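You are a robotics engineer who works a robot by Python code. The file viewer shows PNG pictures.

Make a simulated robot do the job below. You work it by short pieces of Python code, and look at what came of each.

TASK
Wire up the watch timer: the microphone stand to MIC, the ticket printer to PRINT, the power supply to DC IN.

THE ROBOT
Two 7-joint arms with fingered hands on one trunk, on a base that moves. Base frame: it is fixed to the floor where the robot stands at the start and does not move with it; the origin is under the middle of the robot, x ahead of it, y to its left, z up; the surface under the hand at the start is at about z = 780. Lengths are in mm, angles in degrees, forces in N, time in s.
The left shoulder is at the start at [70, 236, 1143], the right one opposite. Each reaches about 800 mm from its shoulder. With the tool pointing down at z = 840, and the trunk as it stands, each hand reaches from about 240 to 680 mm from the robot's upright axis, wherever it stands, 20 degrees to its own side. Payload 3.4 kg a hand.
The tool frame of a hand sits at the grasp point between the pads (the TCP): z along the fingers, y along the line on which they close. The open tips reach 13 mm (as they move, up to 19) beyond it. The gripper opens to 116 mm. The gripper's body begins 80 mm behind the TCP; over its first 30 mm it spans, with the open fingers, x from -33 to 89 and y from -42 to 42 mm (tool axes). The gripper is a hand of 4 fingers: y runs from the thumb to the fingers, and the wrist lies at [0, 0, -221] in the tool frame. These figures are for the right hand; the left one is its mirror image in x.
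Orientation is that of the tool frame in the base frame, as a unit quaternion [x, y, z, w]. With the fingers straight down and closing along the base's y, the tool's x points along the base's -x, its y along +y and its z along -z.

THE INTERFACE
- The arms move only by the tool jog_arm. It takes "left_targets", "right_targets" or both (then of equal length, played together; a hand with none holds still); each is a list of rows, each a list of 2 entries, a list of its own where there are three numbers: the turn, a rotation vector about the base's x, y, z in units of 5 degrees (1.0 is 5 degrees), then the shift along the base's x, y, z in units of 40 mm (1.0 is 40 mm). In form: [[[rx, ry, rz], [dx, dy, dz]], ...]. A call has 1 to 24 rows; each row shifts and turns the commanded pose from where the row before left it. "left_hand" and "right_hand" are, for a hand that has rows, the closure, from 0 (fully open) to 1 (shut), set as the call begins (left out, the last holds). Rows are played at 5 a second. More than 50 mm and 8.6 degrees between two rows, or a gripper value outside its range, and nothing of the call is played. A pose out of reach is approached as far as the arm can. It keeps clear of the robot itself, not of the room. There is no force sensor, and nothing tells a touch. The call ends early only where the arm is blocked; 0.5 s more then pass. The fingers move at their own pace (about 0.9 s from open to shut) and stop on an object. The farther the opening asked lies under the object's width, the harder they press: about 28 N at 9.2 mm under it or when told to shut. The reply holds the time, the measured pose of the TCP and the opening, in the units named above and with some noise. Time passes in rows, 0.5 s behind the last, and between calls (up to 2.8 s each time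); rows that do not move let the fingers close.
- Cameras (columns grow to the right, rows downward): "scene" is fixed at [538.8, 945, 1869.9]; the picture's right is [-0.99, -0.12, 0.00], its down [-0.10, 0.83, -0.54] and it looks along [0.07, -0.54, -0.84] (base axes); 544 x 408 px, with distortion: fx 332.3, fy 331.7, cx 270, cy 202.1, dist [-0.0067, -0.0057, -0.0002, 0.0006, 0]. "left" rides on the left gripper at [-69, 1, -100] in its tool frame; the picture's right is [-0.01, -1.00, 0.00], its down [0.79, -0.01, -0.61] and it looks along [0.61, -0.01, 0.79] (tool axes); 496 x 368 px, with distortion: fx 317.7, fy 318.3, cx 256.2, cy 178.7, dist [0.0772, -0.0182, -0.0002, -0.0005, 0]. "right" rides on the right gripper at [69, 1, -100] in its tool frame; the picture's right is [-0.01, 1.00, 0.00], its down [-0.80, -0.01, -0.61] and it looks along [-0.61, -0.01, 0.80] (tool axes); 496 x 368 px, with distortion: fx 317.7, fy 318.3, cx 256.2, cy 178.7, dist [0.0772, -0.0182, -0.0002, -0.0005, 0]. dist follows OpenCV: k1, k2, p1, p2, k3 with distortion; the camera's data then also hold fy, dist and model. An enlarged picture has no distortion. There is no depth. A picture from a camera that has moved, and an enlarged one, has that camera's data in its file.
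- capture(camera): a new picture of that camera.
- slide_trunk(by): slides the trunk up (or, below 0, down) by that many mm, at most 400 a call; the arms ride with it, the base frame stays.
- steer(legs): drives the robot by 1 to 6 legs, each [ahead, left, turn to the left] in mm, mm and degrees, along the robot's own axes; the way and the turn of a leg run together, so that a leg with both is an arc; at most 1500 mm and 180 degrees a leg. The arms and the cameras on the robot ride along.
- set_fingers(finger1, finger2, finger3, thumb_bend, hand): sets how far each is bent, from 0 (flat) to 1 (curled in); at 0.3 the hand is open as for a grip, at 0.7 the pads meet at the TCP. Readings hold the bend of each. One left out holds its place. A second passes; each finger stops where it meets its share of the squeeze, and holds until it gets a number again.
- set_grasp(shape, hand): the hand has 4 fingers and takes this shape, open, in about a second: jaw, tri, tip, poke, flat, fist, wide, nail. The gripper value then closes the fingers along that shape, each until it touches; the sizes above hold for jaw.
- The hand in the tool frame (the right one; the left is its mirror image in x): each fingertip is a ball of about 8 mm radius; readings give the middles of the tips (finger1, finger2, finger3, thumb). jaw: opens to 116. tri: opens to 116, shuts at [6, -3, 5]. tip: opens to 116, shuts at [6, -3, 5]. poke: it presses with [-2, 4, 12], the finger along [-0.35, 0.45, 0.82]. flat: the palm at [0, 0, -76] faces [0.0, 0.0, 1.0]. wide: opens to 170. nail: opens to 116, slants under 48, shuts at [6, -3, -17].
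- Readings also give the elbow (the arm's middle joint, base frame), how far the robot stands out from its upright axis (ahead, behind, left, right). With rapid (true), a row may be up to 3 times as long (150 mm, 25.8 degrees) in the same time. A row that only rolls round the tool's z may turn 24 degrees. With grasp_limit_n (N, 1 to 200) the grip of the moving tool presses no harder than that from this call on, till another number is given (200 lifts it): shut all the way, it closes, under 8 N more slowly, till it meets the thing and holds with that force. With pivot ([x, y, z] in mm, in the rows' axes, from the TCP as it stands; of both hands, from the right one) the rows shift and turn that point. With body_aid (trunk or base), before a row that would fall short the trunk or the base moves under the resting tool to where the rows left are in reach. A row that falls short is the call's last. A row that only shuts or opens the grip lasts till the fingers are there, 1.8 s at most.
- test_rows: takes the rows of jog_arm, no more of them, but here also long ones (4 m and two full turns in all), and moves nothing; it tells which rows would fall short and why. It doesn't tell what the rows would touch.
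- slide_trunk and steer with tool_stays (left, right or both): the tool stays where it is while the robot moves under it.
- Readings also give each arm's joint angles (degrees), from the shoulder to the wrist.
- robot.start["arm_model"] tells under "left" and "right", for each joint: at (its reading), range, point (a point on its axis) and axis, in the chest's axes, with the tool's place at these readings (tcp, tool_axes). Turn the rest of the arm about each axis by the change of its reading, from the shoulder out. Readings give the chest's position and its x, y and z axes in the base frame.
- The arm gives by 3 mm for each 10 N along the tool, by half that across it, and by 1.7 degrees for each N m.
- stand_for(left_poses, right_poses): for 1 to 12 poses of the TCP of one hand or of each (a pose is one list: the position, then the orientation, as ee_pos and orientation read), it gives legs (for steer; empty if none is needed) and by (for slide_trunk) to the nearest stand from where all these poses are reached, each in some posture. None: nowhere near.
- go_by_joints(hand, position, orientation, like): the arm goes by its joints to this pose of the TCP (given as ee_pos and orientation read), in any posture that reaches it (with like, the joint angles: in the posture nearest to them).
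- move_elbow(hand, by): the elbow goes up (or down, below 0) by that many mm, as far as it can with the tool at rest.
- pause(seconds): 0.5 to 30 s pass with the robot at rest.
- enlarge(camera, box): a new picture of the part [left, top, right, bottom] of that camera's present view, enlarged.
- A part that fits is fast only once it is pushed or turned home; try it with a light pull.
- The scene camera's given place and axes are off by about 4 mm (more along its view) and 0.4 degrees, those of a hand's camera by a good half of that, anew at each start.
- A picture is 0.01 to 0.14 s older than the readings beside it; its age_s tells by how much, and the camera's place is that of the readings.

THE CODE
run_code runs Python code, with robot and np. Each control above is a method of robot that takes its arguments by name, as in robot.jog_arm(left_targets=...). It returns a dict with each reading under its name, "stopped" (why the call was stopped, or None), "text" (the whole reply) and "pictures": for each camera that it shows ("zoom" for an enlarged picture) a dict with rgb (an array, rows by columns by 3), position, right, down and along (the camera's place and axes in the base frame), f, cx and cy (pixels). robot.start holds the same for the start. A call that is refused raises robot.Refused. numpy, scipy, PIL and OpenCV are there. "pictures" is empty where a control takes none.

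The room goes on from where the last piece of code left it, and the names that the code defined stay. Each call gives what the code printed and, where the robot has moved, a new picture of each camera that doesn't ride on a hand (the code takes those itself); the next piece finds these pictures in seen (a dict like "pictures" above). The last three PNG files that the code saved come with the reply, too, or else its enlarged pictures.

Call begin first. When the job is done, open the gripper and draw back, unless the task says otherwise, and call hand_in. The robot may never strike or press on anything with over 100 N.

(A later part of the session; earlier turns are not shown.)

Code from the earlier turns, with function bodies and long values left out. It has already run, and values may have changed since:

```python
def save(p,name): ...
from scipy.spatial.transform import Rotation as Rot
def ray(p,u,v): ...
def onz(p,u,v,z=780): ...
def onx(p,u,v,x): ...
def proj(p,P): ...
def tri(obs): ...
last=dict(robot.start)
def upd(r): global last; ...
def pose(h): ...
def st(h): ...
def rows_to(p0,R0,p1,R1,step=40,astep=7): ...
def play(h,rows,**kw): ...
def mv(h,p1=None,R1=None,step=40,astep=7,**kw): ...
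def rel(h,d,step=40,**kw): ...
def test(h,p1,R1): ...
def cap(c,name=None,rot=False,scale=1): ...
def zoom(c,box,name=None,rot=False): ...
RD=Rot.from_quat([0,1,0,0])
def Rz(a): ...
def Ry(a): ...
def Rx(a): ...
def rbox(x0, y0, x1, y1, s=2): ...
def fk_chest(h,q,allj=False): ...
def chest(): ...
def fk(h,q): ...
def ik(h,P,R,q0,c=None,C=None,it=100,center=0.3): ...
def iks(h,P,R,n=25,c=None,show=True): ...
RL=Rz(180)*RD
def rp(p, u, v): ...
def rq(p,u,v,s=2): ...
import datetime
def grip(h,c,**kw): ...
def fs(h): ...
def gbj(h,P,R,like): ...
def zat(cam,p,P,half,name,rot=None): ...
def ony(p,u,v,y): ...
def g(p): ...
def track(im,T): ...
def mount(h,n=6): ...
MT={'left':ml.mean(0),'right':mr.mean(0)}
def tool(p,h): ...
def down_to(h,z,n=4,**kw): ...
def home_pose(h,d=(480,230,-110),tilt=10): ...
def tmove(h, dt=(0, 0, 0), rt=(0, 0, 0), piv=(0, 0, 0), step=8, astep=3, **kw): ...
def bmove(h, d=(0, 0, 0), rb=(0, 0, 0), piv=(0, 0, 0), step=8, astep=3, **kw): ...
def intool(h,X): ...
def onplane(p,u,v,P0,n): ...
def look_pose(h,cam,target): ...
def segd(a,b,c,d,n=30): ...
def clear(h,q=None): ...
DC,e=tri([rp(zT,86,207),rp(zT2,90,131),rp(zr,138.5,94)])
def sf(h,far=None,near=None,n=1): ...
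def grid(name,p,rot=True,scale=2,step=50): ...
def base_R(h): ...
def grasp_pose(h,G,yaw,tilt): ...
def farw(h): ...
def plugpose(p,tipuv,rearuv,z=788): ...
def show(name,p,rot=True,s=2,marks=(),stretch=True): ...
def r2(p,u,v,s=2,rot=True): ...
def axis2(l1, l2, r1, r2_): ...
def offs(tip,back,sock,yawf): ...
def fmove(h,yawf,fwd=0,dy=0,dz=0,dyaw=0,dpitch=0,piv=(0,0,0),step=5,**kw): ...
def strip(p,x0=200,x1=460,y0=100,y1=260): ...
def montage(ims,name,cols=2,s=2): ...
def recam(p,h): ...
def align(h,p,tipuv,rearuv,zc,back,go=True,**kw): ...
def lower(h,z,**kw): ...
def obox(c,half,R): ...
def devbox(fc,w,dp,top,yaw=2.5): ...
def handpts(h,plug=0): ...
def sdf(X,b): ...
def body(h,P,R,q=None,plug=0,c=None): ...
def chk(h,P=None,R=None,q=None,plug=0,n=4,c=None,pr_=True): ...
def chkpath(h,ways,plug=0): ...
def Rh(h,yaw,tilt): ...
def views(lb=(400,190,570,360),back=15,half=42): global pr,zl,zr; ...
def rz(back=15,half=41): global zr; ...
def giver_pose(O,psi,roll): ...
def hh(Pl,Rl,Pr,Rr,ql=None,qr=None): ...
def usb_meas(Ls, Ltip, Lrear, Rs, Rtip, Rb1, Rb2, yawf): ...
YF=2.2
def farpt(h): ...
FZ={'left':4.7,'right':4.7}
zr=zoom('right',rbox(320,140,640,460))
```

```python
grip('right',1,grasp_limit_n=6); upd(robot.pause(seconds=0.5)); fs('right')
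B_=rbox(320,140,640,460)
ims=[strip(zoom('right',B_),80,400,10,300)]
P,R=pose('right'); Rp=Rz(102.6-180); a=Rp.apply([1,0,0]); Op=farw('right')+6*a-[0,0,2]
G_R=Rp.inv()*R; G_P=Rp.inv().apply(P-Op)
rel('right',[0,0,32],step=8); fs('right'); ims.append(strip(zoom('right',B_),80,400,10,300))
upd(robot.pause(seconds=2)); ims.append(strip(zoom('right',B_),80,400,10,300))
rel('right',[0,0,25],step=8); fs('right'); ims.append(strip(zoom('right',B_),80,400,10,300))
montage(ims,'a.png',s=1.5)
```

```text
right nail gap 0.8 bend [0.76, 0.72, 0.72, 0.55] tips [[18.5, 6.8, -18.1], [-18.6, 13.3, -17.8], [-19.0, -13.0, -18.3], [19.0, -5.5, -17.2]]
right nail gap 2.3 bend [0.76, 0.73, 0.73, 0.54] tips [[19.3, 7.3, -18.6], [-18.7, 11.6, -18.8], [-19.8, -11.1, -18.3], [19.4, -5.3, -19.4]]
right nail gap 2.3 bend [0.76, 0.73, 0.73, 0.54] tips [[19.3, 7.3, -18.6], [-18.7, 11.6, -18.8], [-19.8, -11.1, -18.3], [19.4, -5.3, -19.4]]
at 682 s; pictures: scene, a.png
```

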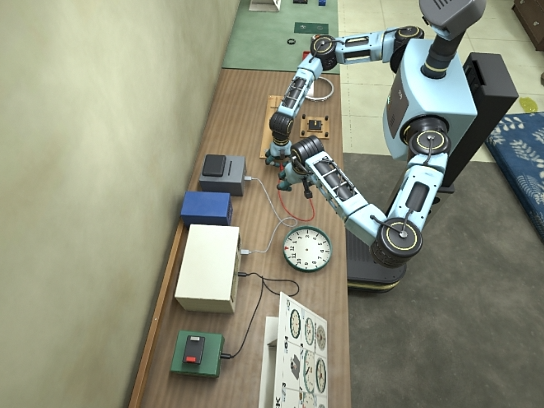

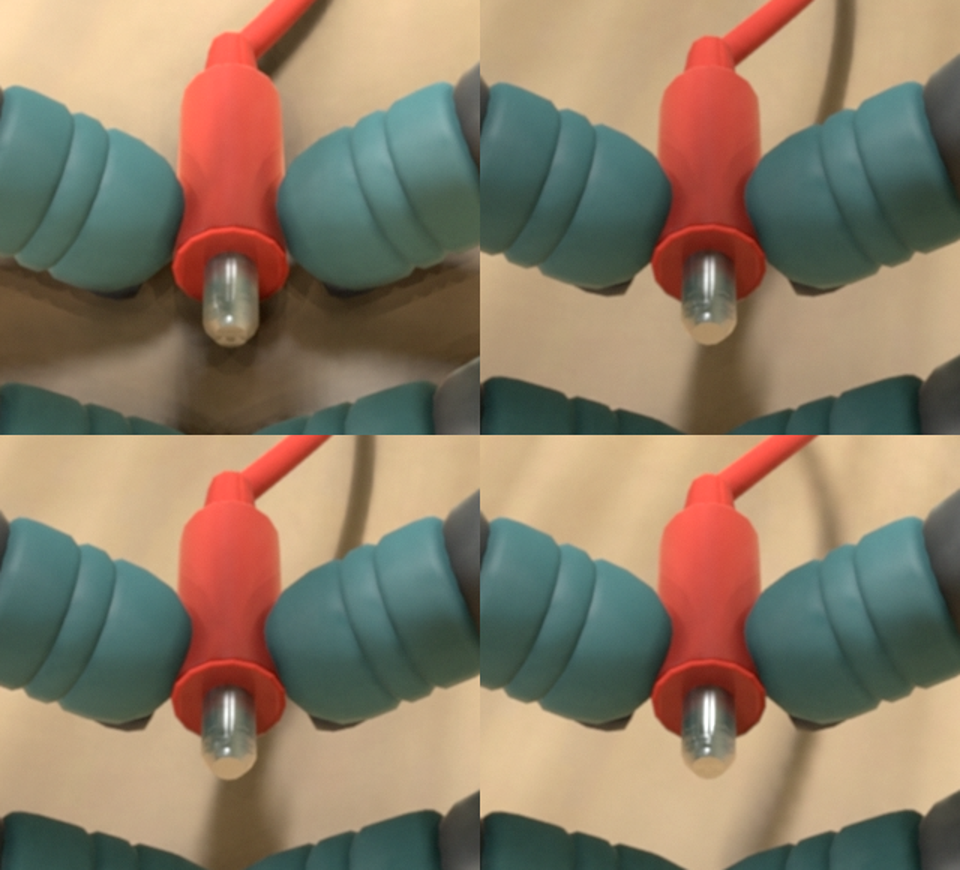

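```python
_hp=handpts
def handpts(h,plug=0):
    A,N=_hp(h,plug)
    if FZ[h]<0:
        for i,n in enumerate(N):
            s=np.sign(A[i,1])
            if n in('ftip','ntip'):A[i,1:3]=[12*s,-18]
            if n in('fdip','ndip'):A[i,1:3]=[33*s,-28]
            if n in('fpip','npip'):A[i,1:3]=[56*s,-40]
            if n in('fprox','nprox'):A[i,1:3]=[43*s,-58]
    return A,N
O=np.array([570,130,895.]);PSI=-75
for roll in (90,70):
  for tilt in (16,20):
    Pr,Rr=giver_pose(O,PSI,roll)
    Pl,Rl=grasp_pose('left',O-Rz(PSI).apply([21.5,0,0]),PSI,tilt); print(roll,tilt,end=' '); hh(Pl,Rl,Pr,Rr)
test('right',*giver_pose(O,PSI,90))
def ins_pose(sock,back,yawf,tilt,roll):
    R=Rz(yawf)*Rx(roll)*Ry(-tilt)*RL
    return sock-Rz(yawf).apply([back,0,0])-R.apply(farpt('left')),R
c2=np.array([230,150,1340.])
for tilt in (16,20):
  for roll in (10,15,20):
    for back in (42,21):
        P,R=ins_pose(DC+[-2,-1,0],back,2.4,tilt,roll); q=ik('left',P,R,[60,55,-115,85,30,-35,0],c=c2,center=0)
        print(tilt,roll,back,q[0].round(0),q[3].round(0),end=' '); chk('left',P,R,q[0],c=c2)
```

```text
90 16 [(2.1, 'fpip', 'fprox'), (4.0, 'ftip', 'ftip'), (5.2, 'fpip', 'fbase'), (7.5, 'fpip', 'palm'), (9.9, 'fprox', 'fpip')]
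90 20 [(4.0, 'ftip', 'ftip'), (5.0, 'fpip', 'fprox'), (7.4, 'fpip', 'fbase'), (9.3, 'fpip', 'palm'), (12.6, 'fdip', 'fdip')]
70 16 [(1.6, 'ftip', 'ftip'), (1.7, 'fpip', 'fbase'), (1.8, 'fpip', 'palm'), (10.1, 'fprox', 'palm'), (11.0, 'fprox', 'fbase')]
70 20 [(1.5, 'ftip', 'ftip'), (4.6, 'fpip', 'palm'), (4.7, 'fpip', 'fbase'), (13.2, 'ftip', 'fdip'), (13.5, 'fprox', 'palm')]
every row is in reach
right fingertips at the last pose, as now bent (base frame): [[575.0, 100.0, 889.0], [566.0, 137.0, 884.0], [566.0, 137.0, 907.0], [575.0, 100.0, 902.0]]
16 10 42 [  71.   69. -130.   84.   50.  -26.  -37.] [ 404.  633. 1285.] [(9, 'plugA', 'fpip'), (19, 'sign', 'wrist'), (22, 'sign', 'fore'), (28, 'plugA', 'npip')]
16 10 21 [  72.   65. -130.   80.   57.  -25.  -42.] [ 420.  625. 1282.] [(8, 'plugA', 'npip'), (9, 'plugA', 'fpip'), (11, 'timer', 'ftip'), (15, 'timer', 'fdip')]
16 15 42 [  69.   68. -127.   86.   42.  -32.  -30.] [ 408.  631. 1280.] [(4, 'plugA', 'fpip'), (27, 'plugA', 'fprox'), (28, 'plugA', 'fdip'), (28, 'plugA', 'npip')]
16 15 21 [  70.   64. -128.   82.   47.  -31.  -34.] [ 422.  623. 1277.] [(4, 'plugA', 'fpip'), (7, 'plugA', 'npip'), (11, 'timer', 'ftip'), (15, 'timer', 'fdip')]
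16 20 42 [  68.   66. -126.   87.   36.  -38.  -25.] [ 413.  627. 1275.] [(0, 'plugA', 'fpip'), (21, 'plugA', 'fprox'), (27, 'plugA', 'fdip'), (28, 'plugA', 'npip')]
16 20 21 [  69.   63. -127.   83.   40.  -37.  -28.] [ 427.  619. 1272.] [(-1, 'plugA', 'fpip'), (7, 'plugA', 'npip'), (11, 'timer', 'ftip'), (15, 'timer', 'fdip')]
20 10 42 [  68.   71. -127.   86.   38.  -24.  -27.] [ 395.  637. 1282.] [(10, 'plugA', 'fpip'), (16, 'sign', 'wrist'), (21, 'sign', 'fore'), (29, 'plugA', 'fdip')]
20 10 21 [  69.   67. -128.   81.   44.  -23.  -32.] [ 410.  629. 1279.] [(9, 'plugA', 'fpip'), (9, 'plugA', 'npip'), (11, 'timer', 'ftip'), (16, 'timer', 'fdip')]
20 15 42 [  66.   69. -125.   87.   31.  -30.  -22.] [ 399.  634. 1278.] [(5, 'plugA', 'fpip'), (27, 'plugA', 'fprox'), (28, 'plugA', 'fdip'), (30, 'plugA', 'npip')]
20 15 21 [  67.   66. -126.   83.   36.  -29.  -25.] [ 412.  627. 1274.] [(4, 'plugA', 'fpip'), (9, 'plugA', 'npip'), (11, 'timer', 'ftip'), (16, 'timer', 'fdip')]
20 20 42 [  65.   68. -125.   88.   26.  -37.  -18.] [ 405.  630. 1273.] [(1, 'plugA', 'fpip'), (21, 'plugA', 'fprox'), (27, 'plugA', 'fdip'), (30, 'plugA', 'npip')]
20 20 21 [  66.   65. -125.   84.   31.  -36.  -21.] [ 418.  623. 1270.] [(-1, 'plugA', 'fpip'), (9, 'plugA', 'npip'), (11, 'timer', 'ftip'), (16, 'timer', 'fdip')]
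at 682 s; pictures: scene
```

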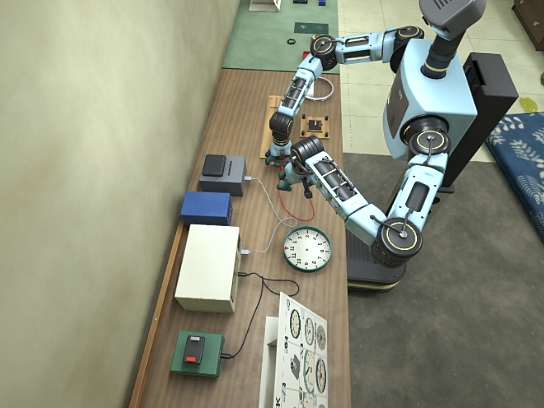

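```python
def taker_pose(G,psi,tilt,roll):
    R=Rz(psi)*Rx(roll)*Ry(-tilt)*RL; return np.array(G,float)-R.apply(farpt('left')),R
Pr,Rr=giver_pose(O,PSI,90)
for roll in (0,-10,-20,-30):
  for tilt in (20,25):
    Pl,Rl=taker_pose(O-Rz(PSI).apply([21.5,0,0]),PSI,tilt,roll); print(roll,tilt,end=' '); hh(Pl,Rl,Pr,Rr)
```

```text
0 20 [(4.0, 'ftip', 'ftip'), (5.0, 'fpip', 'fprox'), (7.4, 'fpip', 'fbase'), (9.3, 'fpip', 'palm'), (12.6, 'fdip', 'fdip')]
0 25 [(4.0, 'ftip', 'ftip'), (8.5, 'fpip', 'fprox'), (10.1, 'fpip', 'fbase'), (11.6, 'fpip', 'palm'), (13.8, 'fdip', 'fdip')]
-10 20 [(3.1, 'ftip', 'ftip'), (4.8, 'fpip', 'fprox'), (7.2, 'fpip', 'fpip'), (8.5, 'fdip', 'fdip'), (12.2, 'fprox', 'fpip')]
-10 25 [(3.1, 'ftip', 'ftip'), (8.0, 'fpip', 'fprox'), (9.8, 'fdip', 'fdip'), (10.6, 'fpip', 'fpip'), (13.9, 'fdip', 'fprox')]
-20 20 [(1.9, 'ftip', 'ftip'), (3.1, 'fpip', 'fpip'), (5.0, 'fdip', 'fdip'), (8.2, 'fpip', 'fprox'), (12.2, 'fdip', 'fprox')]
-20 25 [(1.9, 'ftip', 'ftip'), (6.4, 'fdip', 'fdip'), (6.7, 'fpip', 'fpip'), (10.7, 'fpip', 'fprox'), (13.3, 'fdip', 'fprox')]
-30 20 [(0.7, 'ftip', 'ftip'), (2.5, 'fdip', 'fdip'), (2.6, 'fpip', 'fpip'), (11.4, 'fdip', 'fpip'), (11.9, 'ftip', 'fdip')]
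-30 25 [(0.7, 'ftip', 'ftip'), (3.9, 'fdip', 'fdip'), (5.8, 'fpip', 'fpip'), (11.9, 'ftip', 'fdip'), (12.5, 'fdip', 'fpip')]
at 682 s; pictures: none, as the robot has not moved
```

```python
O=np.array([575,135,895.])
rel('right',[0,10,30],step=10)
mv('right',*giver_pose(O,PSI,90),step=10,astep=6); st('right'); fs('right')
zr=zoom('right',rbox(300,100,660,460)); show('b.png',zr)
Pl,Rl=grasp_pose('left',O-Rz(PSI-3).apply([42,0,0])+[0,0,30],PSI-3,26)
hh(Pl,Rl,*pose('right'))
mv('left',Pl+Rz(PSI).apply([-40,0,30]),Rl,step=30); sf('left',far=0.62); mv('left',Pl,Rl,step=12); st('left')
zl=zoom('left',rbox(300,230,660,590)); show('a.png',zl)
zr=zoom('right',rbox(300,100,660,460)); show('b.png',zr)
```

```text
right t 687.0 pos [591.5 126.8 895.1] x [ 0.26 -0.96 -0.  ] y [-0.01  0.   -1.  ] z [ 0.96  0.26 -0.  ] gap 2.0 
  J [58.8, 14.2, -126.3, 97.2, -42.3, -91.2, -56.8] elbow [427.8, -171.8, 1076.8] base [136.4, 107.0, 0.1] chestz 1231.3
right nail gap 2.0 bend [0.76, 0.74, 0.74, 0.54] tips [[19.3, 7.3, -18.6], [-19.1, 10.9, -19.4], [-19.8, -11.1, -18.3], [19.4, -5.3, -19.4]]
[(17.3, 'ftip', 'fdip'), (21.9, 'fdip', 'fpip'), (22.4, 'ftip', 'ftip'), (24.4, 'ftip', 'fpip'), (25.6, 'fdip', 'fprox')]
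left t 691.0 pos [562.  195.2 921.1] x [ 0.18 -0.88  0.44] y [-0.98 -0.21 -0.  ] z [ 0.09 -0.43 -0.9 ] gap 39.5 
  J [63.3, 52.3, -80.3, 115.5, 77.9, -61.5, -108.0] elbow [376.0, 542.8, 1152.3] base [136.4, 107.1, 0.1] chestz 1231.3
at 691 s; pictures: scene, a.png, b.png
```

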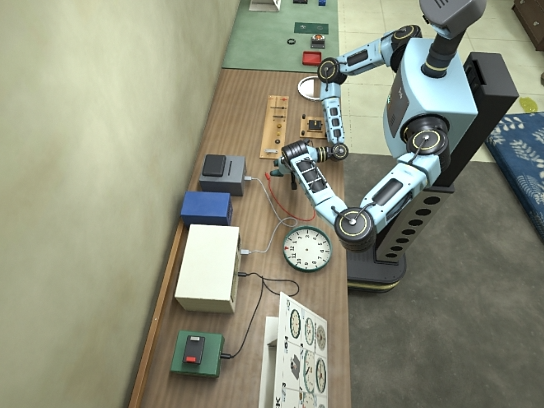

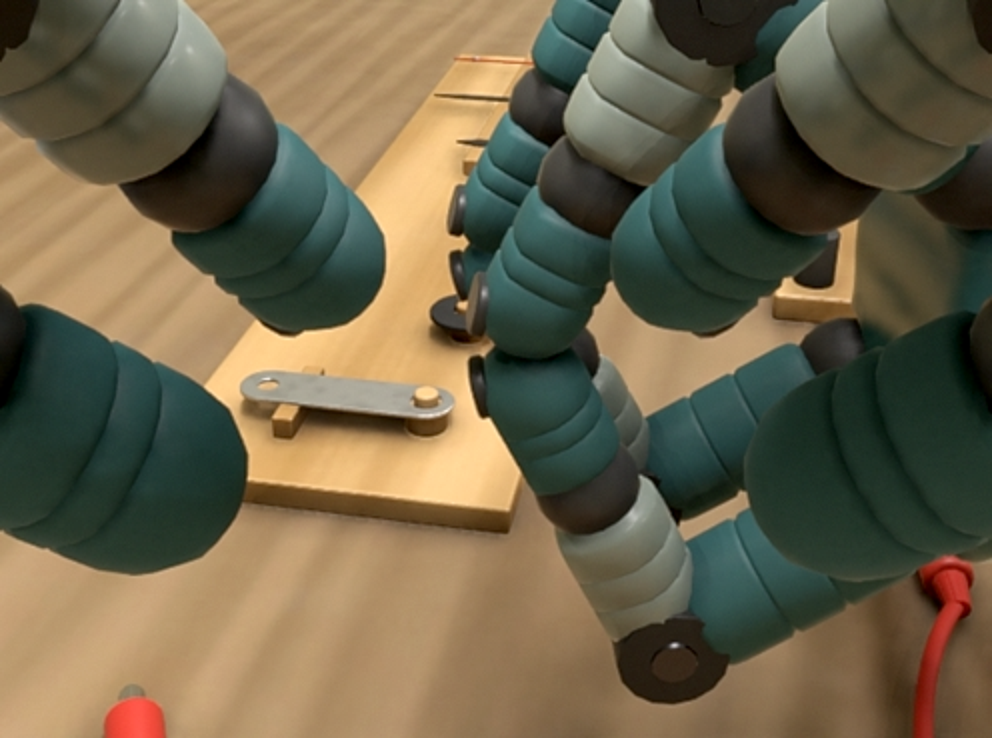

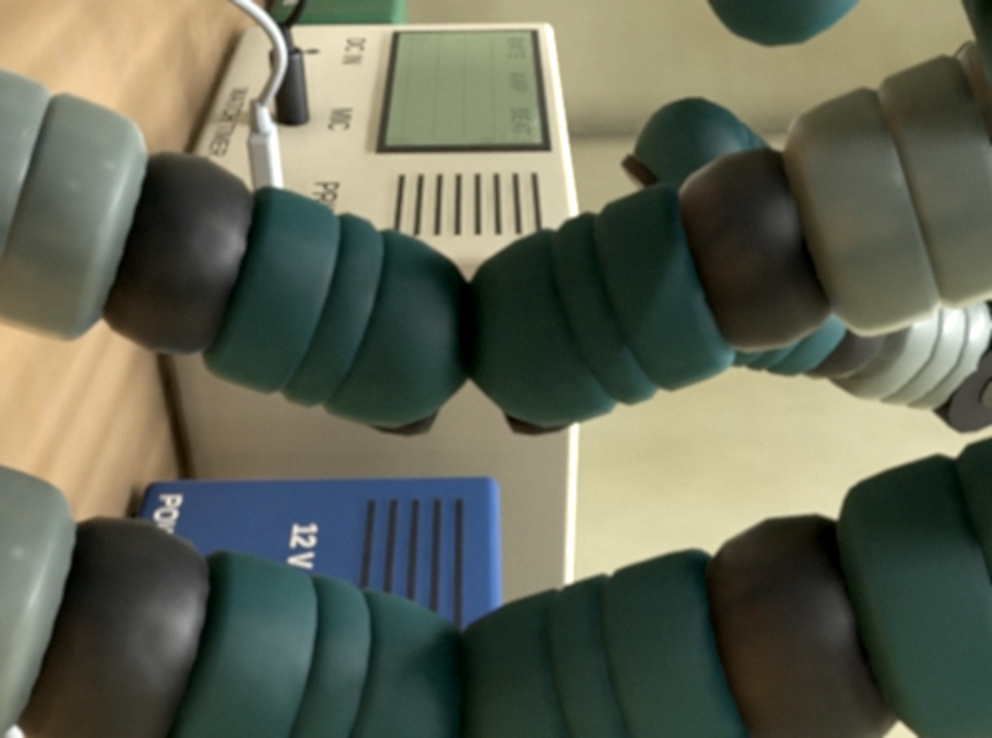

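```python
import inspect
print({k:v for k,v in last.items() if k not in('pictures','text')})
print(G_P,G_R.as_matrix(),RL.as_matrix(),RD.as_matrix(),FZ,YF,DC,MT)
```

```text
{'stopped': None, 'time_s': 691.0, 'left_ee_pos': [562.0, 195.2, 921.1], 'left_orientation': [0.757, -0.614, 0.175, 0.14], 'left_finger_gap': 39.5, 'left_shape': 'fingers', 'left_bend': [0.59, 0.62, 0.62, 0.48], 'left_fingertips': [[-18.8, 26.4, -13.9], [19.5, 19.4, 3.3], [18.9, -20.6, 4.5], [-18.9, -26.4, -14.3]], 'left_joint angles': [63.3, 52.3, -80.3, 115.5, 77.9, -61.5, -108.0], 'left_elbow': [376.0, 542.8, 1152.3], 'right_ee_pos': [592.5, 125.8, 894.8], 'right_orientation': [-0.561, 0.431, -0.426, 0.564], 'right_finger_gap': 0.0, 'right_shape': 'nail', 'right_bend': [0.76, 0.76, 0.76, 0.55], 'right_fingertips': [[18.9, 6.0, -18.4], [-19.1, 6.8, -19.7], [-18.9, -6.9, -20.3], [19.1, -5.4, -18.0]], 'right_joint angles': [58.9, 14.3, -126.4, 97.3, -42.3, -91.2, -56.8], 'right_elbow': [428.7, -174.3, 1074.5], 'trunk travel left (down, up)': [-737.0, 203.0], 'robot x, y, heading': [136.4, 107.1, 0.1], 'stands out': [496.0, 263.0, 502.0, 349.0], 'chest position': [137.6, 108.3, 1231.3], 'chest axes': [[1.0, 0.0023, -0.0025], [-0.0023, 1.0, -0.0006], [0.0025, 0.0006, 1.0]], 'arm_model': {'left': {'at': [102.7, 42.88, -67.35, 110.3, -68.76, 115.17, -15.9], 'range': [[-66.0, 170.0], [-23.0, 147.0], [-147.0, 147.0], [2.0, 144.0], [-164.0, 164.0], [-115.0, 115.0], [-172.0, 172.0]], 'point': [[67.6, 169.2, 0.2], [67.6, 236.1, 0.2], [126.2, 291.9, 13.6], [278.1, 402.8, 59.5], [326.5, 329.9, 110.4], [377.3, 150.3, 198.4], [377.5, 150.2, 143.4]], 'axis': [[0.0, -1.0, 0.0], [-0.222, 0.0, 0.9751], [-0.7145, -0.6804, -0.1626], [0.4603, -0.2822, -0.8417], [-0.2462, 0.8703, -0.4265], [0.9617, 0.2739, 0.0038], [-0.004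, 0.0003, 1.0]], 'slides': [False, False, False, False, False, False, False], 'tcp': [378.2, 150.2, -23.0], 'tool_axes': [[-1.0, 0.0001, -0.004], [0.0001, 1.0, -0.0003], [0.004, -0.0003, -1.0]]}, 'right': {'at': [-2.89, 146.56, 33.07, 108.45, -29.26, 88.8, 127.34], 'range': [[-66.0, 170.0], [-23.0, 147.0], [-147.0, 147.0], [2.0, 144.0], [-164.0, 164.0], [-115.0, 115.0], [-172.0, 172.0]], 'point': [[67.6, -169.2, 0.2], [67.6, -236.1, 0.2], [70.9, -281.3, 68.6], [103.0, -373.7, 235.7], [189.0, -325.7, 259.0], [353.1, -200.5, 255.4], [353.3, -200.5, 200.4]], 'axis': [[0.0, -1.0, 0.0], [-0.9988, 0.0, 0.0483], [0.0403, -0.551, 0.8336], [-0.5227, 0.6994, 0.4875], [0.795, 0.6063, -0.0174], [-0.6064, 0.7951, -0.0013], [0.0036, 0.0011, -1.0]], 'slides': [False, False, False, False, False, False, False], 'tcp': [353.9, -200.3, 34.0], 'tool_axes': [[-1.0, 0.0001, -0.0036], [0.0001, 1.0, 0.0011], [0.0036, 0.0011, -1.0]]}}, "right joints allow a turn about the tool's z of": [250.0, -130.0], 'taken': '', '4.54 times; it has an f, cx and cy of its own': '', '4.58 times; it has an f, cx and cy of its own': '', "left joints allow a turn about the tool's z of": [60.0, -280.0], '2.39 times; it has an f, cx and cy of its own': '', '9.90 times; it has an f, cx and cy of its own': '', '11.65 times; it has an f, cx and cy of its own': '', '4.63 times; it has an f, cx and cy of its own': '', '2.55 times; it has an f, cx and cy of its own': '', '3.17 times; it has an f, cx and cy of its own': '', '1.68 times; it has an f, cx and cy of its own': '', '5.90 times; it has an f, cx and cy of its own': '', '4.11 times; it has an f, cx and cy of its own': '', '9.04 times; it has an f, cx and cy of its own': '', '5.96 times; it has an f, cx and cy of its own': '', '2.19 times; it has an f, cx and cy of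 its own': '', '9.05 times; it has an f, cx and cy of its own': '', '6.79 times; it has an f, cx and cy of its own': '', '3.56 times; it has an f, cx and cy of its own': '', '1.86 times; it has an f, cx and cy of its own': '', '3.57 times; it has an f, cx and cy of its own': '', '4.07 times; it has an f, cx and cy of its own': '', '3.39 times; it has an f, cx and cy of its own': '', '2.04 times; it has an f, cx and cy of its own': '', '3.14 times; it has an f, cx and cy of its own': '', '4.95 times; it has an f, cx and cy of its own': '', '3.85 times; it has an f, cx and cy of its own': '', '5.81 times; it has an f, cx and cy of its own': '', '5.88 times; it has an f, cx and cy of its own': '', '5.89 times; it has an f, cx and cy of its own': '', '3.10 times; it has an f, cx and cy of its own': '', '5.92 times; it has an f, cx and cy of its own': '', '5.95 times; it has an f, cx and cy of its own': '', '4.75 times; it has an f, cx and cy of its own': '', '4.37 times; it has an f, cx and cy of its own': '', '4.36 times; it has an f, cx and cy of its own': '', '5.91 times; it has an f, cx and cy of its own': '', '3.53 times; it has an f, cx and cy of its own': '', '4.97 times; it has an f, cx and cy of its own': '', '3.40 times; it has an f, cx and cy of its own': '', '2.65 times; it has an f, cx and cy of its own': '', '2.76 times; it has an f, cx and cy of its own': '', '6.06 times; it has an f, cx and cy of its own': '', '4.39 times; it has an f, cx and cy of its own': '', '3.23 times; it has an f, cx and cy of its own': '', '6.05 times; it has an f, cx and cy of its own': '', '2.15 times; it has an f, cx and cy of its own': '', '5.52 times; it has an f, cx and cy of its own': '', '10.21 times; it has an f, cx and cy of its own': '', '2.07 times; it has an f, cx and cy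 of its own': '', '3.71 times; it has an f, cx and cy of its own': '', '2.32 times; it has an f, cx and cy of its own': '', '3.38 times; it has an f, cx and cy of its own': '', '4.09 times; it has an f, cx and cy of its own': '', 'right hand out of reach, approached as far as the arm can': 'row 10 (row 10: the arm is stretched; short by 6.0 mm and 0.0 degrees)', '2.33 times; it has an f, cx and cy of its own': ''}
[ 12.92  -0.05 -15.58] [[ 1. -0. -0.]
 [-0. -1. -0.]
 [-0.  0. -1.]] [[ 1. -0.  0.]
 [-0. -1.  0.]
 [-0.  0. -1.]] [[-1.  0.  0.]
 [ 0.  1.  0.]
 [ 0.  0. -1.]] {'left': 4.7, 'right': -17.5} 2.2 [690.48 648.78 820.1 ] {'left': array([ -69.  ,    1.  , -100.  ,   -0.01,   -1.  ,   -0.  ,    0.79,   -0.01,   -0.61,    0.61,   -0.01,    0.79]), 'right': array([  69.  ,    1.  , -100.  ,   -0.01,    1.  ,   -0.  ,   -0.79,   -0.01,   -0.61,   -0.61,   -0.  ,    0.79])}
at 691 s; pictures: none, as the robot has not moved
```

```python
rel('left',[0,50,40],step=15)
Pr,Rr=pose('right')
print(Rr.as_matrix())
P1,R1=grasp_pose('right',[620,60,880],90,22)
print(P1);test('right',P1,R1)
hh(*pose('left'),P1,R1)
chkpath('right',[(Pr,Rr),(P1,R1)])
ps=cap('scene');zoom('scene',[220,120,340,210],'a.png')
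pl=cap('left');show('b.png',pl)
```

```text
[[ 0.26 -0.    0.96]
 [-0.96  0.    0.26]
 [-0.01 -1.   -0.  ]]
[620.    48.94 856.66]
every row is in reach
right fingertips at the last pose, as now bent (base frame): [[615.0, 25.0, 866.0], [614.0, 59.0, 882.0], [628.0, 59.0, 882.0], [626.0, 25.0, 866.0]]
[(161.2, 'ftip', 'fpip'), (165.1, 'ftip', 'box'), (165.5, 'ftip', 'fprox'), (168.0, 'ftip', 'fdip'), (168.4, 'ftip', 'palm')]
[620.  49. 857.] [(68, 'printer', 'fpip'), (87, 'printer', 'fdip'), (88, 'printer', 'fprox'), (94, 'printer', 'npip')]
at 692 s; pictures: scene, a.png, b.png
```

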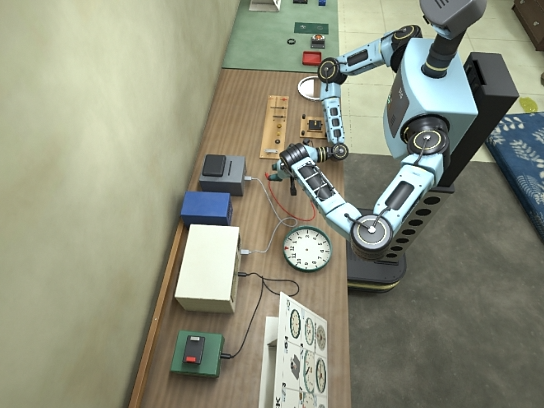

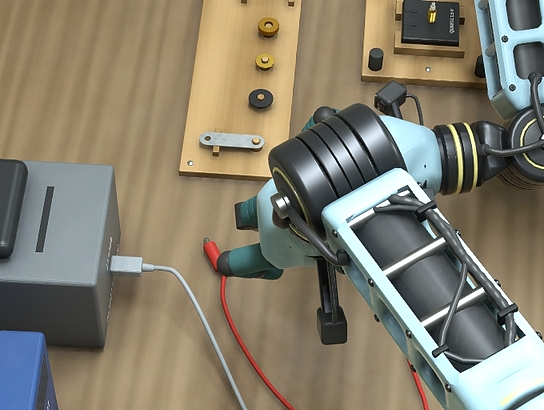

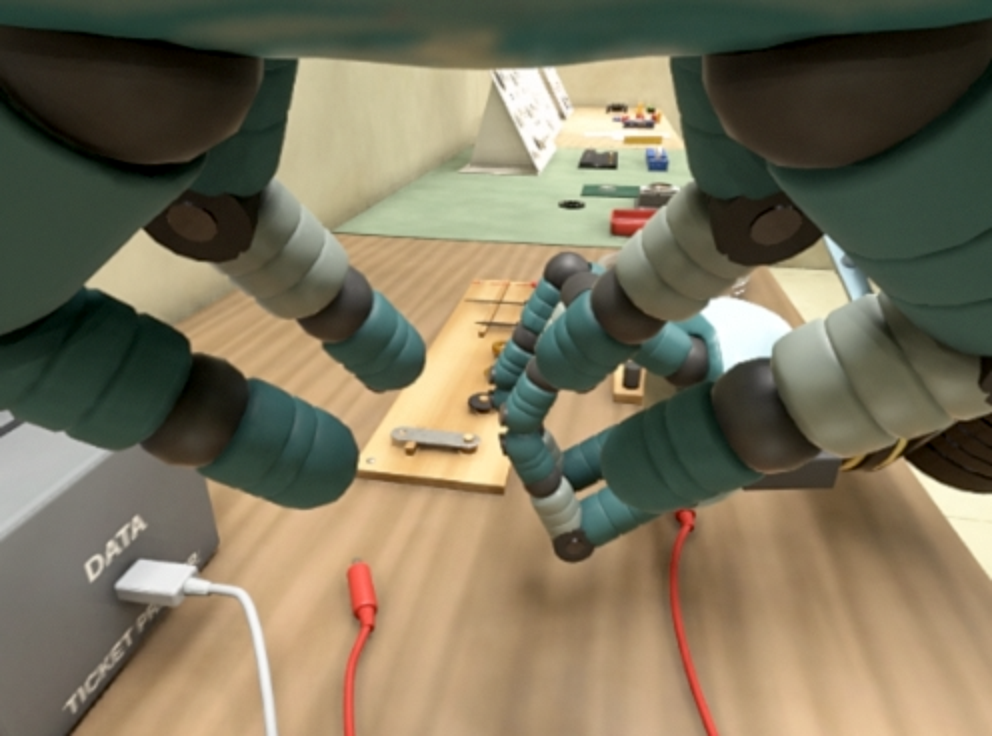

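```python
a=onz(*r2(pl,357,560),787);b=onz(*r2(pl,365,612),787);print(a,b,np.linalg.norm(a-b))
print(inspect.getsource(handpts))
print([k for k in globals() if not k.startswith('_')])
z=zoom('left',rbox(280,500,460,660));show('a.png',z)
z2=zoom('left',rbox(200,180,780,530));show('b.png',z2)
```

```text
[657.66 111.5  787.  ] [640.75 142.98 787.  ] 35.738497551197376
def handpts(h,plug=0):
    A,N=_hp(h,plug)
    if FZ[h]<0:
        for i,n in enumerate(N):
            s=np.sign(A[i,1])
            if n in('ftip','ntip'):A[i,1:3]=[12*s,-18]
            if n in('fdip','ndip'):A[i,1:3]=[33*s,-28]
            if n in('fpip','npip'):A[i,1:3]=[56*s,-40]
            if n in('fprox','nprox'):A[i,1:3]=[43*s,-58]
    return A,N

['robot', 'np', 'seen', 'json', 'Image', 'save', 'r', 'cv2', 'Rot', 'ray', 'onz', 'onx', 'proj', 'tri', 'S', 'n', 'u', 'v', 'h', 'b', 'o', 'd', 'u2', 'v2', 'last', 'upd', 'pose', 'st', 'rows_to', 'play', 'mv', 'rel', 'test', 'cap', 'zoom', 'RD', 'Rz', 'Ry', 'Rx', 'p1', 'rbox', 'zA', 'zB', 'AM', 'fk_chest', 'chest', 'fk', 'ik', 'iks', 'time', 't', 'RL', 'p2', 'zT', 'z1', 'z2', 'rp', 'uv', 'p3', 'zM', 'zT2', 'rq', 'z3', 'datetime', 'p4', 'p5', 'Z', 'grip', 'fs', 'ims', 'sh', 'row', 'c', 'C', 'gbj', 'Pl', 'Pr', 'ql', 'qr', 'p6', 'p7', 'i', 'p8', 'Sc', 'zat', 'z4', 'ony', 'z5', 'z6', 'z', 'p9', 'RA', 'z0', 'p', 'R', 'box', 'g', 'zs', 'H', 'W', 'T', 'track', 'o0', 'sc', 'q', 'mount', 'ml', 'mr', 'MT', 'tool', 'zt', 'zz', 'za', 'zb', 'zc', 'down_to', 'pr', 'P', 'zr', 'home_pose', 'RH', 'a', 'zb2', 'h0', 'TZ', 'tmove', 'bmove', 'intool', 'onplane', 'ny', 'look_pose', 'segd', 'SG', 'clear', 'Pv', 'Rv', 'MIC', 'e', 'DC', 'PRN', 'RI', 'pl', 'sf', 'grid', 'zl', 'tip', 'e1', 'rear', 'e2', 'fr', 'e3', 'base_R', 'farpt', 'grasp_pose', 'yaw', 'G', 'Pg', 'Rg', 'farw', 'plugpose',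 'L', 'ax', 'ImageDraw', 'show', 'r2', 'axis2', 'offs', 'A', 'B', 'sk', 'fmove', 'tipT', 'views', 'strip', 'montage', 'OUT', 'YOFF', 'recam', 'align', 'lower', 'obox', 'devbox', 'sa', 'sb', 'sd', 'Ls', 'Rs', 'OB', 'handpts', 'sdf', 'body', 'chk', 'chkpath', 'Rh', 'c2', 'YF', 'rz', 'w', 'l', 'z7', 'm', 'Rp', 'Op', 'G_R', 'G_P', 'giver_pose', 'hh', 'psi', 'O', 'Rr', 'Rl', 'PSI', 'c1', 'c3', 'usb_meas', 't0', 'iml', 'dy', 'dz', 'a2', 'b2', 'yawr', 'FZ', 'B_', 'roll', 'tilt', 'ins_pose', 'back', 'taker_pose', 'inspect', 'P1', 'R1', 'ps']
at 692 s; pictures: a.png, b.png
```

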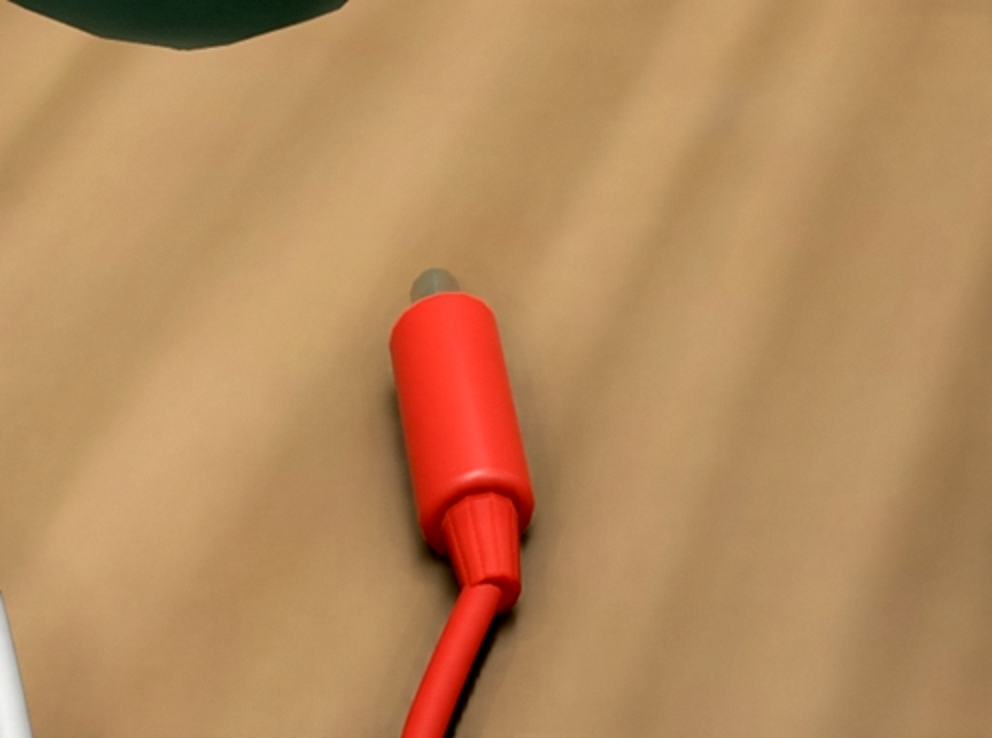

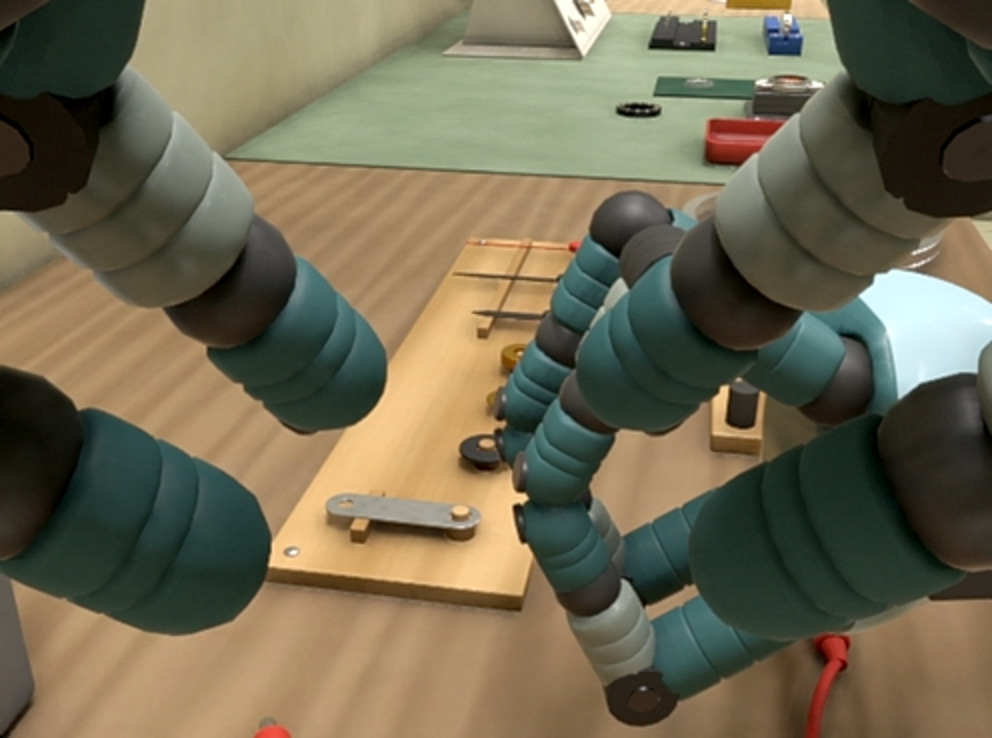

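```python
print(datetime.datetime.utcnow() if hasattr(datetime,'datetime') else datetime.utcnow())
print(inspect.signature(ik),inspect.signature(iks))
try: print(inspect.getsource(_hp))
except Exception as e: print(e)
tipw=onz(*r2(z,432,272),787);rearw=onz(*r2(z,478,520),787);print(tipw,rearw)
d=tipw-rearw;PSI=np.degrees(np.arctan2(d[1],d[0]));print(PSI,np.linalg.norm(d))
O=np.array([610,130,817.])
u=Rz(PSI).apply([1,0,0])
Pr_,Rr_=grasp_pose('right',O-4*u,PSI+180,0)
for tilt in (22,26,30,34):
  for roll in (0,15,25):
    Pl_,Rl_=taker_pose(O-23*u,PSI,tilt,roll)
    print(tilt,roll,end=' ');hh(Pl_,Rl_,Pr_,Rr_)
for tilt in (22,30,34):
  for roll in (15,20,25):
    P,R=ins_pose(DC,23,YF,tilt,roll);print(tilt,roll,end=' ');chk('left',P,R)
```

```text
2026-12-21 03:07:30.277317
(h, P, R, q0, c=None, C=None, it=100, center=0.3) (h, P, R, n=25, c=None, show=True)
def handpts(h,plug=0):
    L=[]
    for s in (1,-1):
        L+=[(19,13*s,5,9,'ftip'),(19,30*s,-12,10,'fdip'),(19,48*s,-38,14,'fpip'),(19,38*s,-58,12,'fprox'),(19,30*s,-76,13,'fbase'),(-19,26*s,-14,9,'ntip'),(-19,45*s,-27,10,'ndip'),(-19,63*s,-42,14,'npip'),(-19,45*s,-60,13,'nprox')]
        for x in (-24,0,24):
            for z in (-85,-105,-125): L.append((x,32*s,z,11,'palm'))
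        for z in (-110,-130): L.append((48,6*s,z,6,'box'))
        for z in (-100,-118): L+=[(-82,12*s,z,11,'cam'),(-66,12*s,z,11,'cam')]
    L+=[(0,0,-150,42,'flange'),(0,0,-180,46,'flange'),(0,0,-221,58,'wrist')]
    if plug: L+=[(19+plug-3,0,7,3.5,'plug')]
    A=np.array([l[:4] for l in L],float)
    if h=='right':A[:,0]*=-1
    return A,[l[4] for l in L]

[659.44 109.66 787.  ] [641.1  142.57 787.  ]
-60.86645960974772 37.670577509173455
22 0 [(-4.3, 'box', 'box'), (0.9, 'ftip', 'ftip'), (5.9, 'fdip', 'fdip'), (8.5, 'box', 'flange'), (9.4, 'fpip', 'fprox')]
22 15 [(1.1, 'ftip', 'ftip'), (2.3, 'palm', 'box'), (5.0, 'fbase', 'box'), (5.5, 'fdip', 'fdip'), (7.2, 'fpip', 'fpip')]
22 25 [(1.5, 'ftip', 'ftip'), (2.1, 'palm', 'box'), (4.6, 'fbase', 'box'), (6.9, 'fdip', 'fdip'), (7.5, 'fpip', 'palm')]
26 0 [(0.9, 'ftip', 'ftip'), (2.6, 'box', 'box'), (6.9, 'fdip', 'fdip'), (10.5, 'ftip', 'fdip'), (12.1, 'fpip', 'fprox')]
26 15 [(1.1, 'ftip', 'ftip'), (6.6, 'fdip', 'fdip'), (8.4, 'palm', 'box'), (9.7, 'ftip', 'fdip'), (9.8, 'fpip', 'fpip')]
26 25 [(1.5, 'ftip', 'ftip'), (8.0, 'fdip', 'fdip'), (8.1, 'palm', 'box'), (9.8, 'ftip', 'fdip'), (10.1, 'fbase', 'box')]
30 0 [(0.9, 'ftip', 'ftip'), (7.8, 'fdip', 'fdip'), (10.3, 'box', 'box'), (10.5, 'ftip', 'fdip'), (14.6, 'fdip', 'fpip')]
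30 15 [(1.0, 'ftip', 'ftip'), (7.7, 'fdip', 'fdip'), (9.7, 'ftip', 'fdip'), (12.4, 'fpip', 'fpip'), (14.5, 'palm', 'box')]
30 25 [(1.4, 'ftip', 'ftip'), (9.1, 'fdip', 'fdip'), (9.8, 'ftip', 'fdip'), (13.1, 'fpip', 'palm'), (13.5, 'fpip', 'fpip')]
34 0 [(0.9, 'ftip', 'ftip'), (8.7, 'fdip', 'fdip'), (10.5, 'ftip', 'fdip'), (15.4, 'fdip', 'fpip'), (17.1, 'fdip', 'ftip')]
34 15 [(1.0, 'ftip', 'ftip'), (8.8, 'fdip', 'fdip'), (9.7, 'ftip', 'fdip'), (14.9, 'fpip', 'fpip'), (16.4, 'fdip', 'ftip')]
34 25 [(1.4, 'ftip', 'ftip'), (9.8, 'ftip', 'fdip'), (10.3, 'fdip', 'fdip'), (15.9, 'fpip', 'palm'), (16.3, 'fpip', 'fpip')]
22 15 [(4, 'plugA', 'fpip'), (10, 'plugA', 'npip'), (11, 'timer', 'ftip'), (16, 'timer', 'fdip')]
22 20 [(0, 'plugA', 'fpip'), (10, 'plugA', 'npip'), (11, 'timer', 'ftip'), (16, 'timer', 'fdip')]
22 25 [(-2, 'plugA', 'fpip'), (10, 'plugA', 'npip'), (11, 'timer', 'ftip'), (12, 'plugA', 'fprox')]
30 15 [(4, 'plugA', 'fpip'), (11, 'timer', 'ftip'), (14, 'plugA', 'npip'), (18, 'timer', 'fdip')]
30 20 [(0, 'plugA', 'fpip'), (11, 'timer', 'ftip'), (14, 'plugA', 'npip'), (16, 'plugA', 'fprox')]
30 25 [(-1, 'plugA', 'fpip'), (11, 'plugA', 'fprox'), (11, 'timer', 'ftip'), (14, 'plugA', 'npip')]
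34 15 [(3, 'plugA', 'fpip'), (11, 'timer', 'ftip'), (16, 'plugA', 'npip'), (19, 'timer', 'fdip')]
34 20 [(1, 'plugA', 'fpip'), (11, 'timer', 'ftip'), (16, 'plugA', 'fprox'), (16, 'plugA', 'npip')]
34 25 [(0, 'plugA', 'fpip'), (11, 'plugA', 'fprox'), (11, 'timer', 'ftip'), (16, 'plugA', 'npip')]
at 692 s; pictures: none, as the robot has not moved
```

```python
for tilt in (26,30):
  for roll in (6,9,12,15):
    P,R=ins_pose(DC,23,YF,tilt,roll);res=chk('left',P,R,pr_=False);print(tilt,roll,[x for x in res if x[1] in('sign','gus')][:2],[x for x in res if x[1]=='plugA'][:1])
Pr,Rr=pose('right')
P1,R1=grasp_pose('right',[590,70,880],PSI+180,0)
test('right',P1,R1)
chkpath('right',[(Pr,Rr),(P1,R1)])
for t in np.linspace(0,1,5):
    hh(*pose('left'),Pr*(1-t)+P1*t,Rot.from_rotvec((R1*Rr.inv()).as_rotvec()*t)*Rr)
```

```text
26 6 [(1, 'sign', 'wrist'), (27, 'sign', 'flange')] [(13, 'plugA', 'fpip')]
26 9 [(11, 'sign', 'wrist'), (33, 'sign', 'flange')] [(10, 'plugA', 'fpip')]
26 12 [(21, 'sign', 'wrist'), (40, 'sign', 'flange')] [(7, 'plugA', 'fpip')]
26 15 [(31, 'sign', 'wrist'), (47, 'sign', 'flange')] [(4, 'plugA', 'fpip')]
30 6 [(-1, 'sign', 'wrist'), (22, 'sign', 'flange')] [(12, 'plugA', 'fpip')]
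30 9 [(8, 'sign', 'wrist'), (29, 'sign', 'flange')] [(9, 'plugA', 'fpip')]
30 12 [(18, 'sign', 'wrist'), (36, 'sign', 'flange')] [(6, 'plugA', 'fpip')]
30 15 [(28, 'sign', 'wrist'), (43, 'sign', 'flange')] [(4, 'plugA', 'fpip')]
every row is in reach
right fingertips at the last pose, as now bent (base frame): [[604.0, 34.0, 880.0], [585.0, 67.0, 882.0], [597.0, 74.0, 882.0], [614.0, 39.0, 880.0]]
[599.  53. 862.] [(76, 'printer', 'npip'), (83, 'printer', 'fpip'), (94, 'printer', 'nprox'), (101, 'printer', 'fprox')]
[(68.2, 'ftip', 'fpip'), (75.2, 'fdip', 'fpip'), (75.8, 'ftip', 'fdip'), (80.1, 'ftip', 'fprox'), (85.5, 'fdip', 'fprox')]
[(79.7, 'ftip', 'fpip'), (87.8, 'ftip', 'fprox'), (89.9, 'fdip', 'fpip'), (90.7, 'ftip', 'fdip'), (95.1, 'fdip', 'fprox')]
[(94.5, 'ftip', 'fpip'), (99.4, 'ftip', 'fprox'), (102.1, 'ftip', 'palm'), (103.8, 'ftip', 'fbase'), (106.1, 'fdip', 'fpip')]
[(107.0, 'ftip', 'box'), (109.5, 'fdip', 'box'), (111.7, 'ftip', 'fpip'), (111.9, 'ftip', 'palm'), (114.0, 'ftip', 'fprox')]
[(113.1, 'ftip', 'box'), (121.0, 'fdip', 'box'), (123.4, 'ftip', 'palm'), (129.3, 'ftip', 'fbase'), (130.2, 'fdip', 'palm')]
at 692 s; pictures: scene
```

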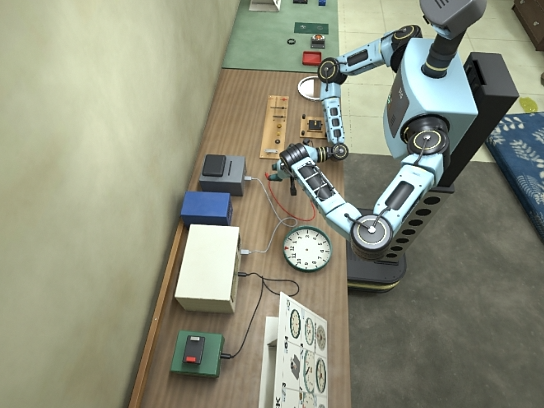

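```python
rel('left',[-10,30,20],step=15)
mv('right',P1,R1,25,6);st('right')
upd(robot.steer(legs=[[45,0,0]]));print(last['robot x, y, heading'],last['stopped']);st('right');st('left')
grip('right',0.8);fs('right')
u=Rz(PSI).apply([1,0,0]);front=rearw+27*u
Pg,Rg=grasp_pose('right',front-3.5*u+[0,0,45],PSI+180,0)
test('right',Pg,Rg);chk('right',Pg,Rg);hh(*pose('left'),Pg,Rg)
chk('right',Pg-[0,0,43],Rg)
```

```text
right t 697.8 pos [600.3  55.  862.5] x [ 0.49 -0.87 -0.  ] y [-0.87 -0.49 -0.  ] z [ 0.  0. -1.] gap 0.0 
  J [87.0, 20.0, -112.3, 87.9, 87.7, -66.2, -140.2] elbow [468.0, -198.9, 1207.8] base [136.4, 107.1, 0.1] chestz 1231.9
[176.9, 109.5, 0.2] None
right t 699.5 pos [644.4  55.3 864.2] x [ 0.49 -0.87 -0.  ] y [-0.87 -0.49 -0.01] z [ 0.  0. -1.] gap 0.0 
  J [87.0, 20.0, -112.3, 88.0, 87.5, -66.2, -140.1] elbow [514.8, -194.1, 1208.9] base [176.9, 109.5, 0.2] chestz 1232.0
left t 699.5 pos [598.7 275.8 982.4] x [ 0.18 -0.88  0.44] y [-0.98 -0.21 -0.  ] z [ 0.09 -0.43 -0.9 ] gap 39.5 
  J [65.9, 68.8, -73.1, 121.9, 91.8, -66.4, -119.0] elbow [362.6, 589.7, 1190.4] base [176.9, 109.5, 0.2] chestz 1232.0
right nail gap 22.2 bend [0.67, 0.67, 0.67, 0.48] tips [[18.7, 20.7, -17.6], [-18.1, 19.6, -18.5], [-18.6, -18.3, -17.0], [18.9, -18.0, -16.9]]
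every row is in reach
right fingertips at the last pose, as now bent (base frame): [[654.0, 79.0, 832.0], [636.0, 113.0, 833.0], [670.0, 131.0, 832.0], [688.0, 98.0, 832.0]]
[(1, 'printer', 'npip'), (13, 'printer', 'nprox'), (18, 'printer', 'fpip'), (25, 'printer', 'ndip')]
[(101.7, 'ftip', 'wrist'), (103.6, 'fdip', 'wrist'), (105.3, 'ftip', 'box'), (106.3, 'ftip', 'flange'), (109.1, 'fpip', 'wrist')]
[(1, 'printer', 'npip'), (13, 'printer', 'nprox'), (18, 'printer', 'fpip'), (23, 'printer', 'palm')]
at 701 s; pictures: scene
```

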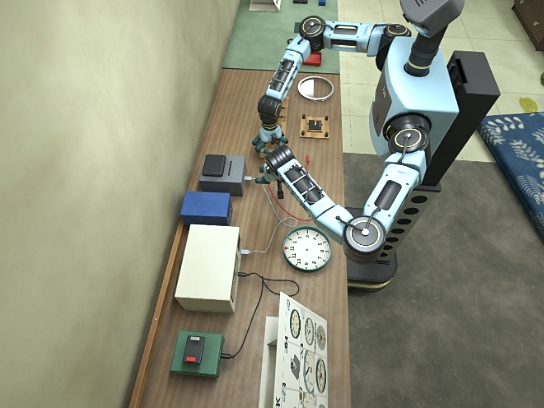

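```python
Pg,Rg=grasp_pose('right',front-7*u+[0,0,40],97,0)
chk('right',Pg,Rg);chk('right',Pg-[0,0,38],Rg)
mv('right',Pg,Rg,12,5);st('right')
pr=cap('right');show('a.png',pr,marks=[tipw,rearw]);pl=cap('left');show('b.png',pl,marks=[tipw,rearw])
```

```text
[(13, 'printer', 'fpip'), (14, 'printer', 'npip'), (27, 'printer', 'nprox'), (28, 'printer', 'fprox')]
[(13, 'printer', 'fpip'), (14, 'printer', 'npip'), (27, 'printer', 'nprox'), (28, 'printer', 'fprox')]
right t 702.5 pos [653.2 109.2 809.5] x [ 0.12 -0.99  0.01] y [-0.99 -0.12 -0.  ] z [ 0.   -0.01 -1.  ] gap 22.7 
  J [78.1, 6.5, -111.8, 70.2, 85.6, -64.5, -119.5] elbow [517.6, -131.3, 1165.7] base [176.9, 109.5, 0.2] chestz 1232.9
at 703 s; pictures: scene, a.png, b.png
```

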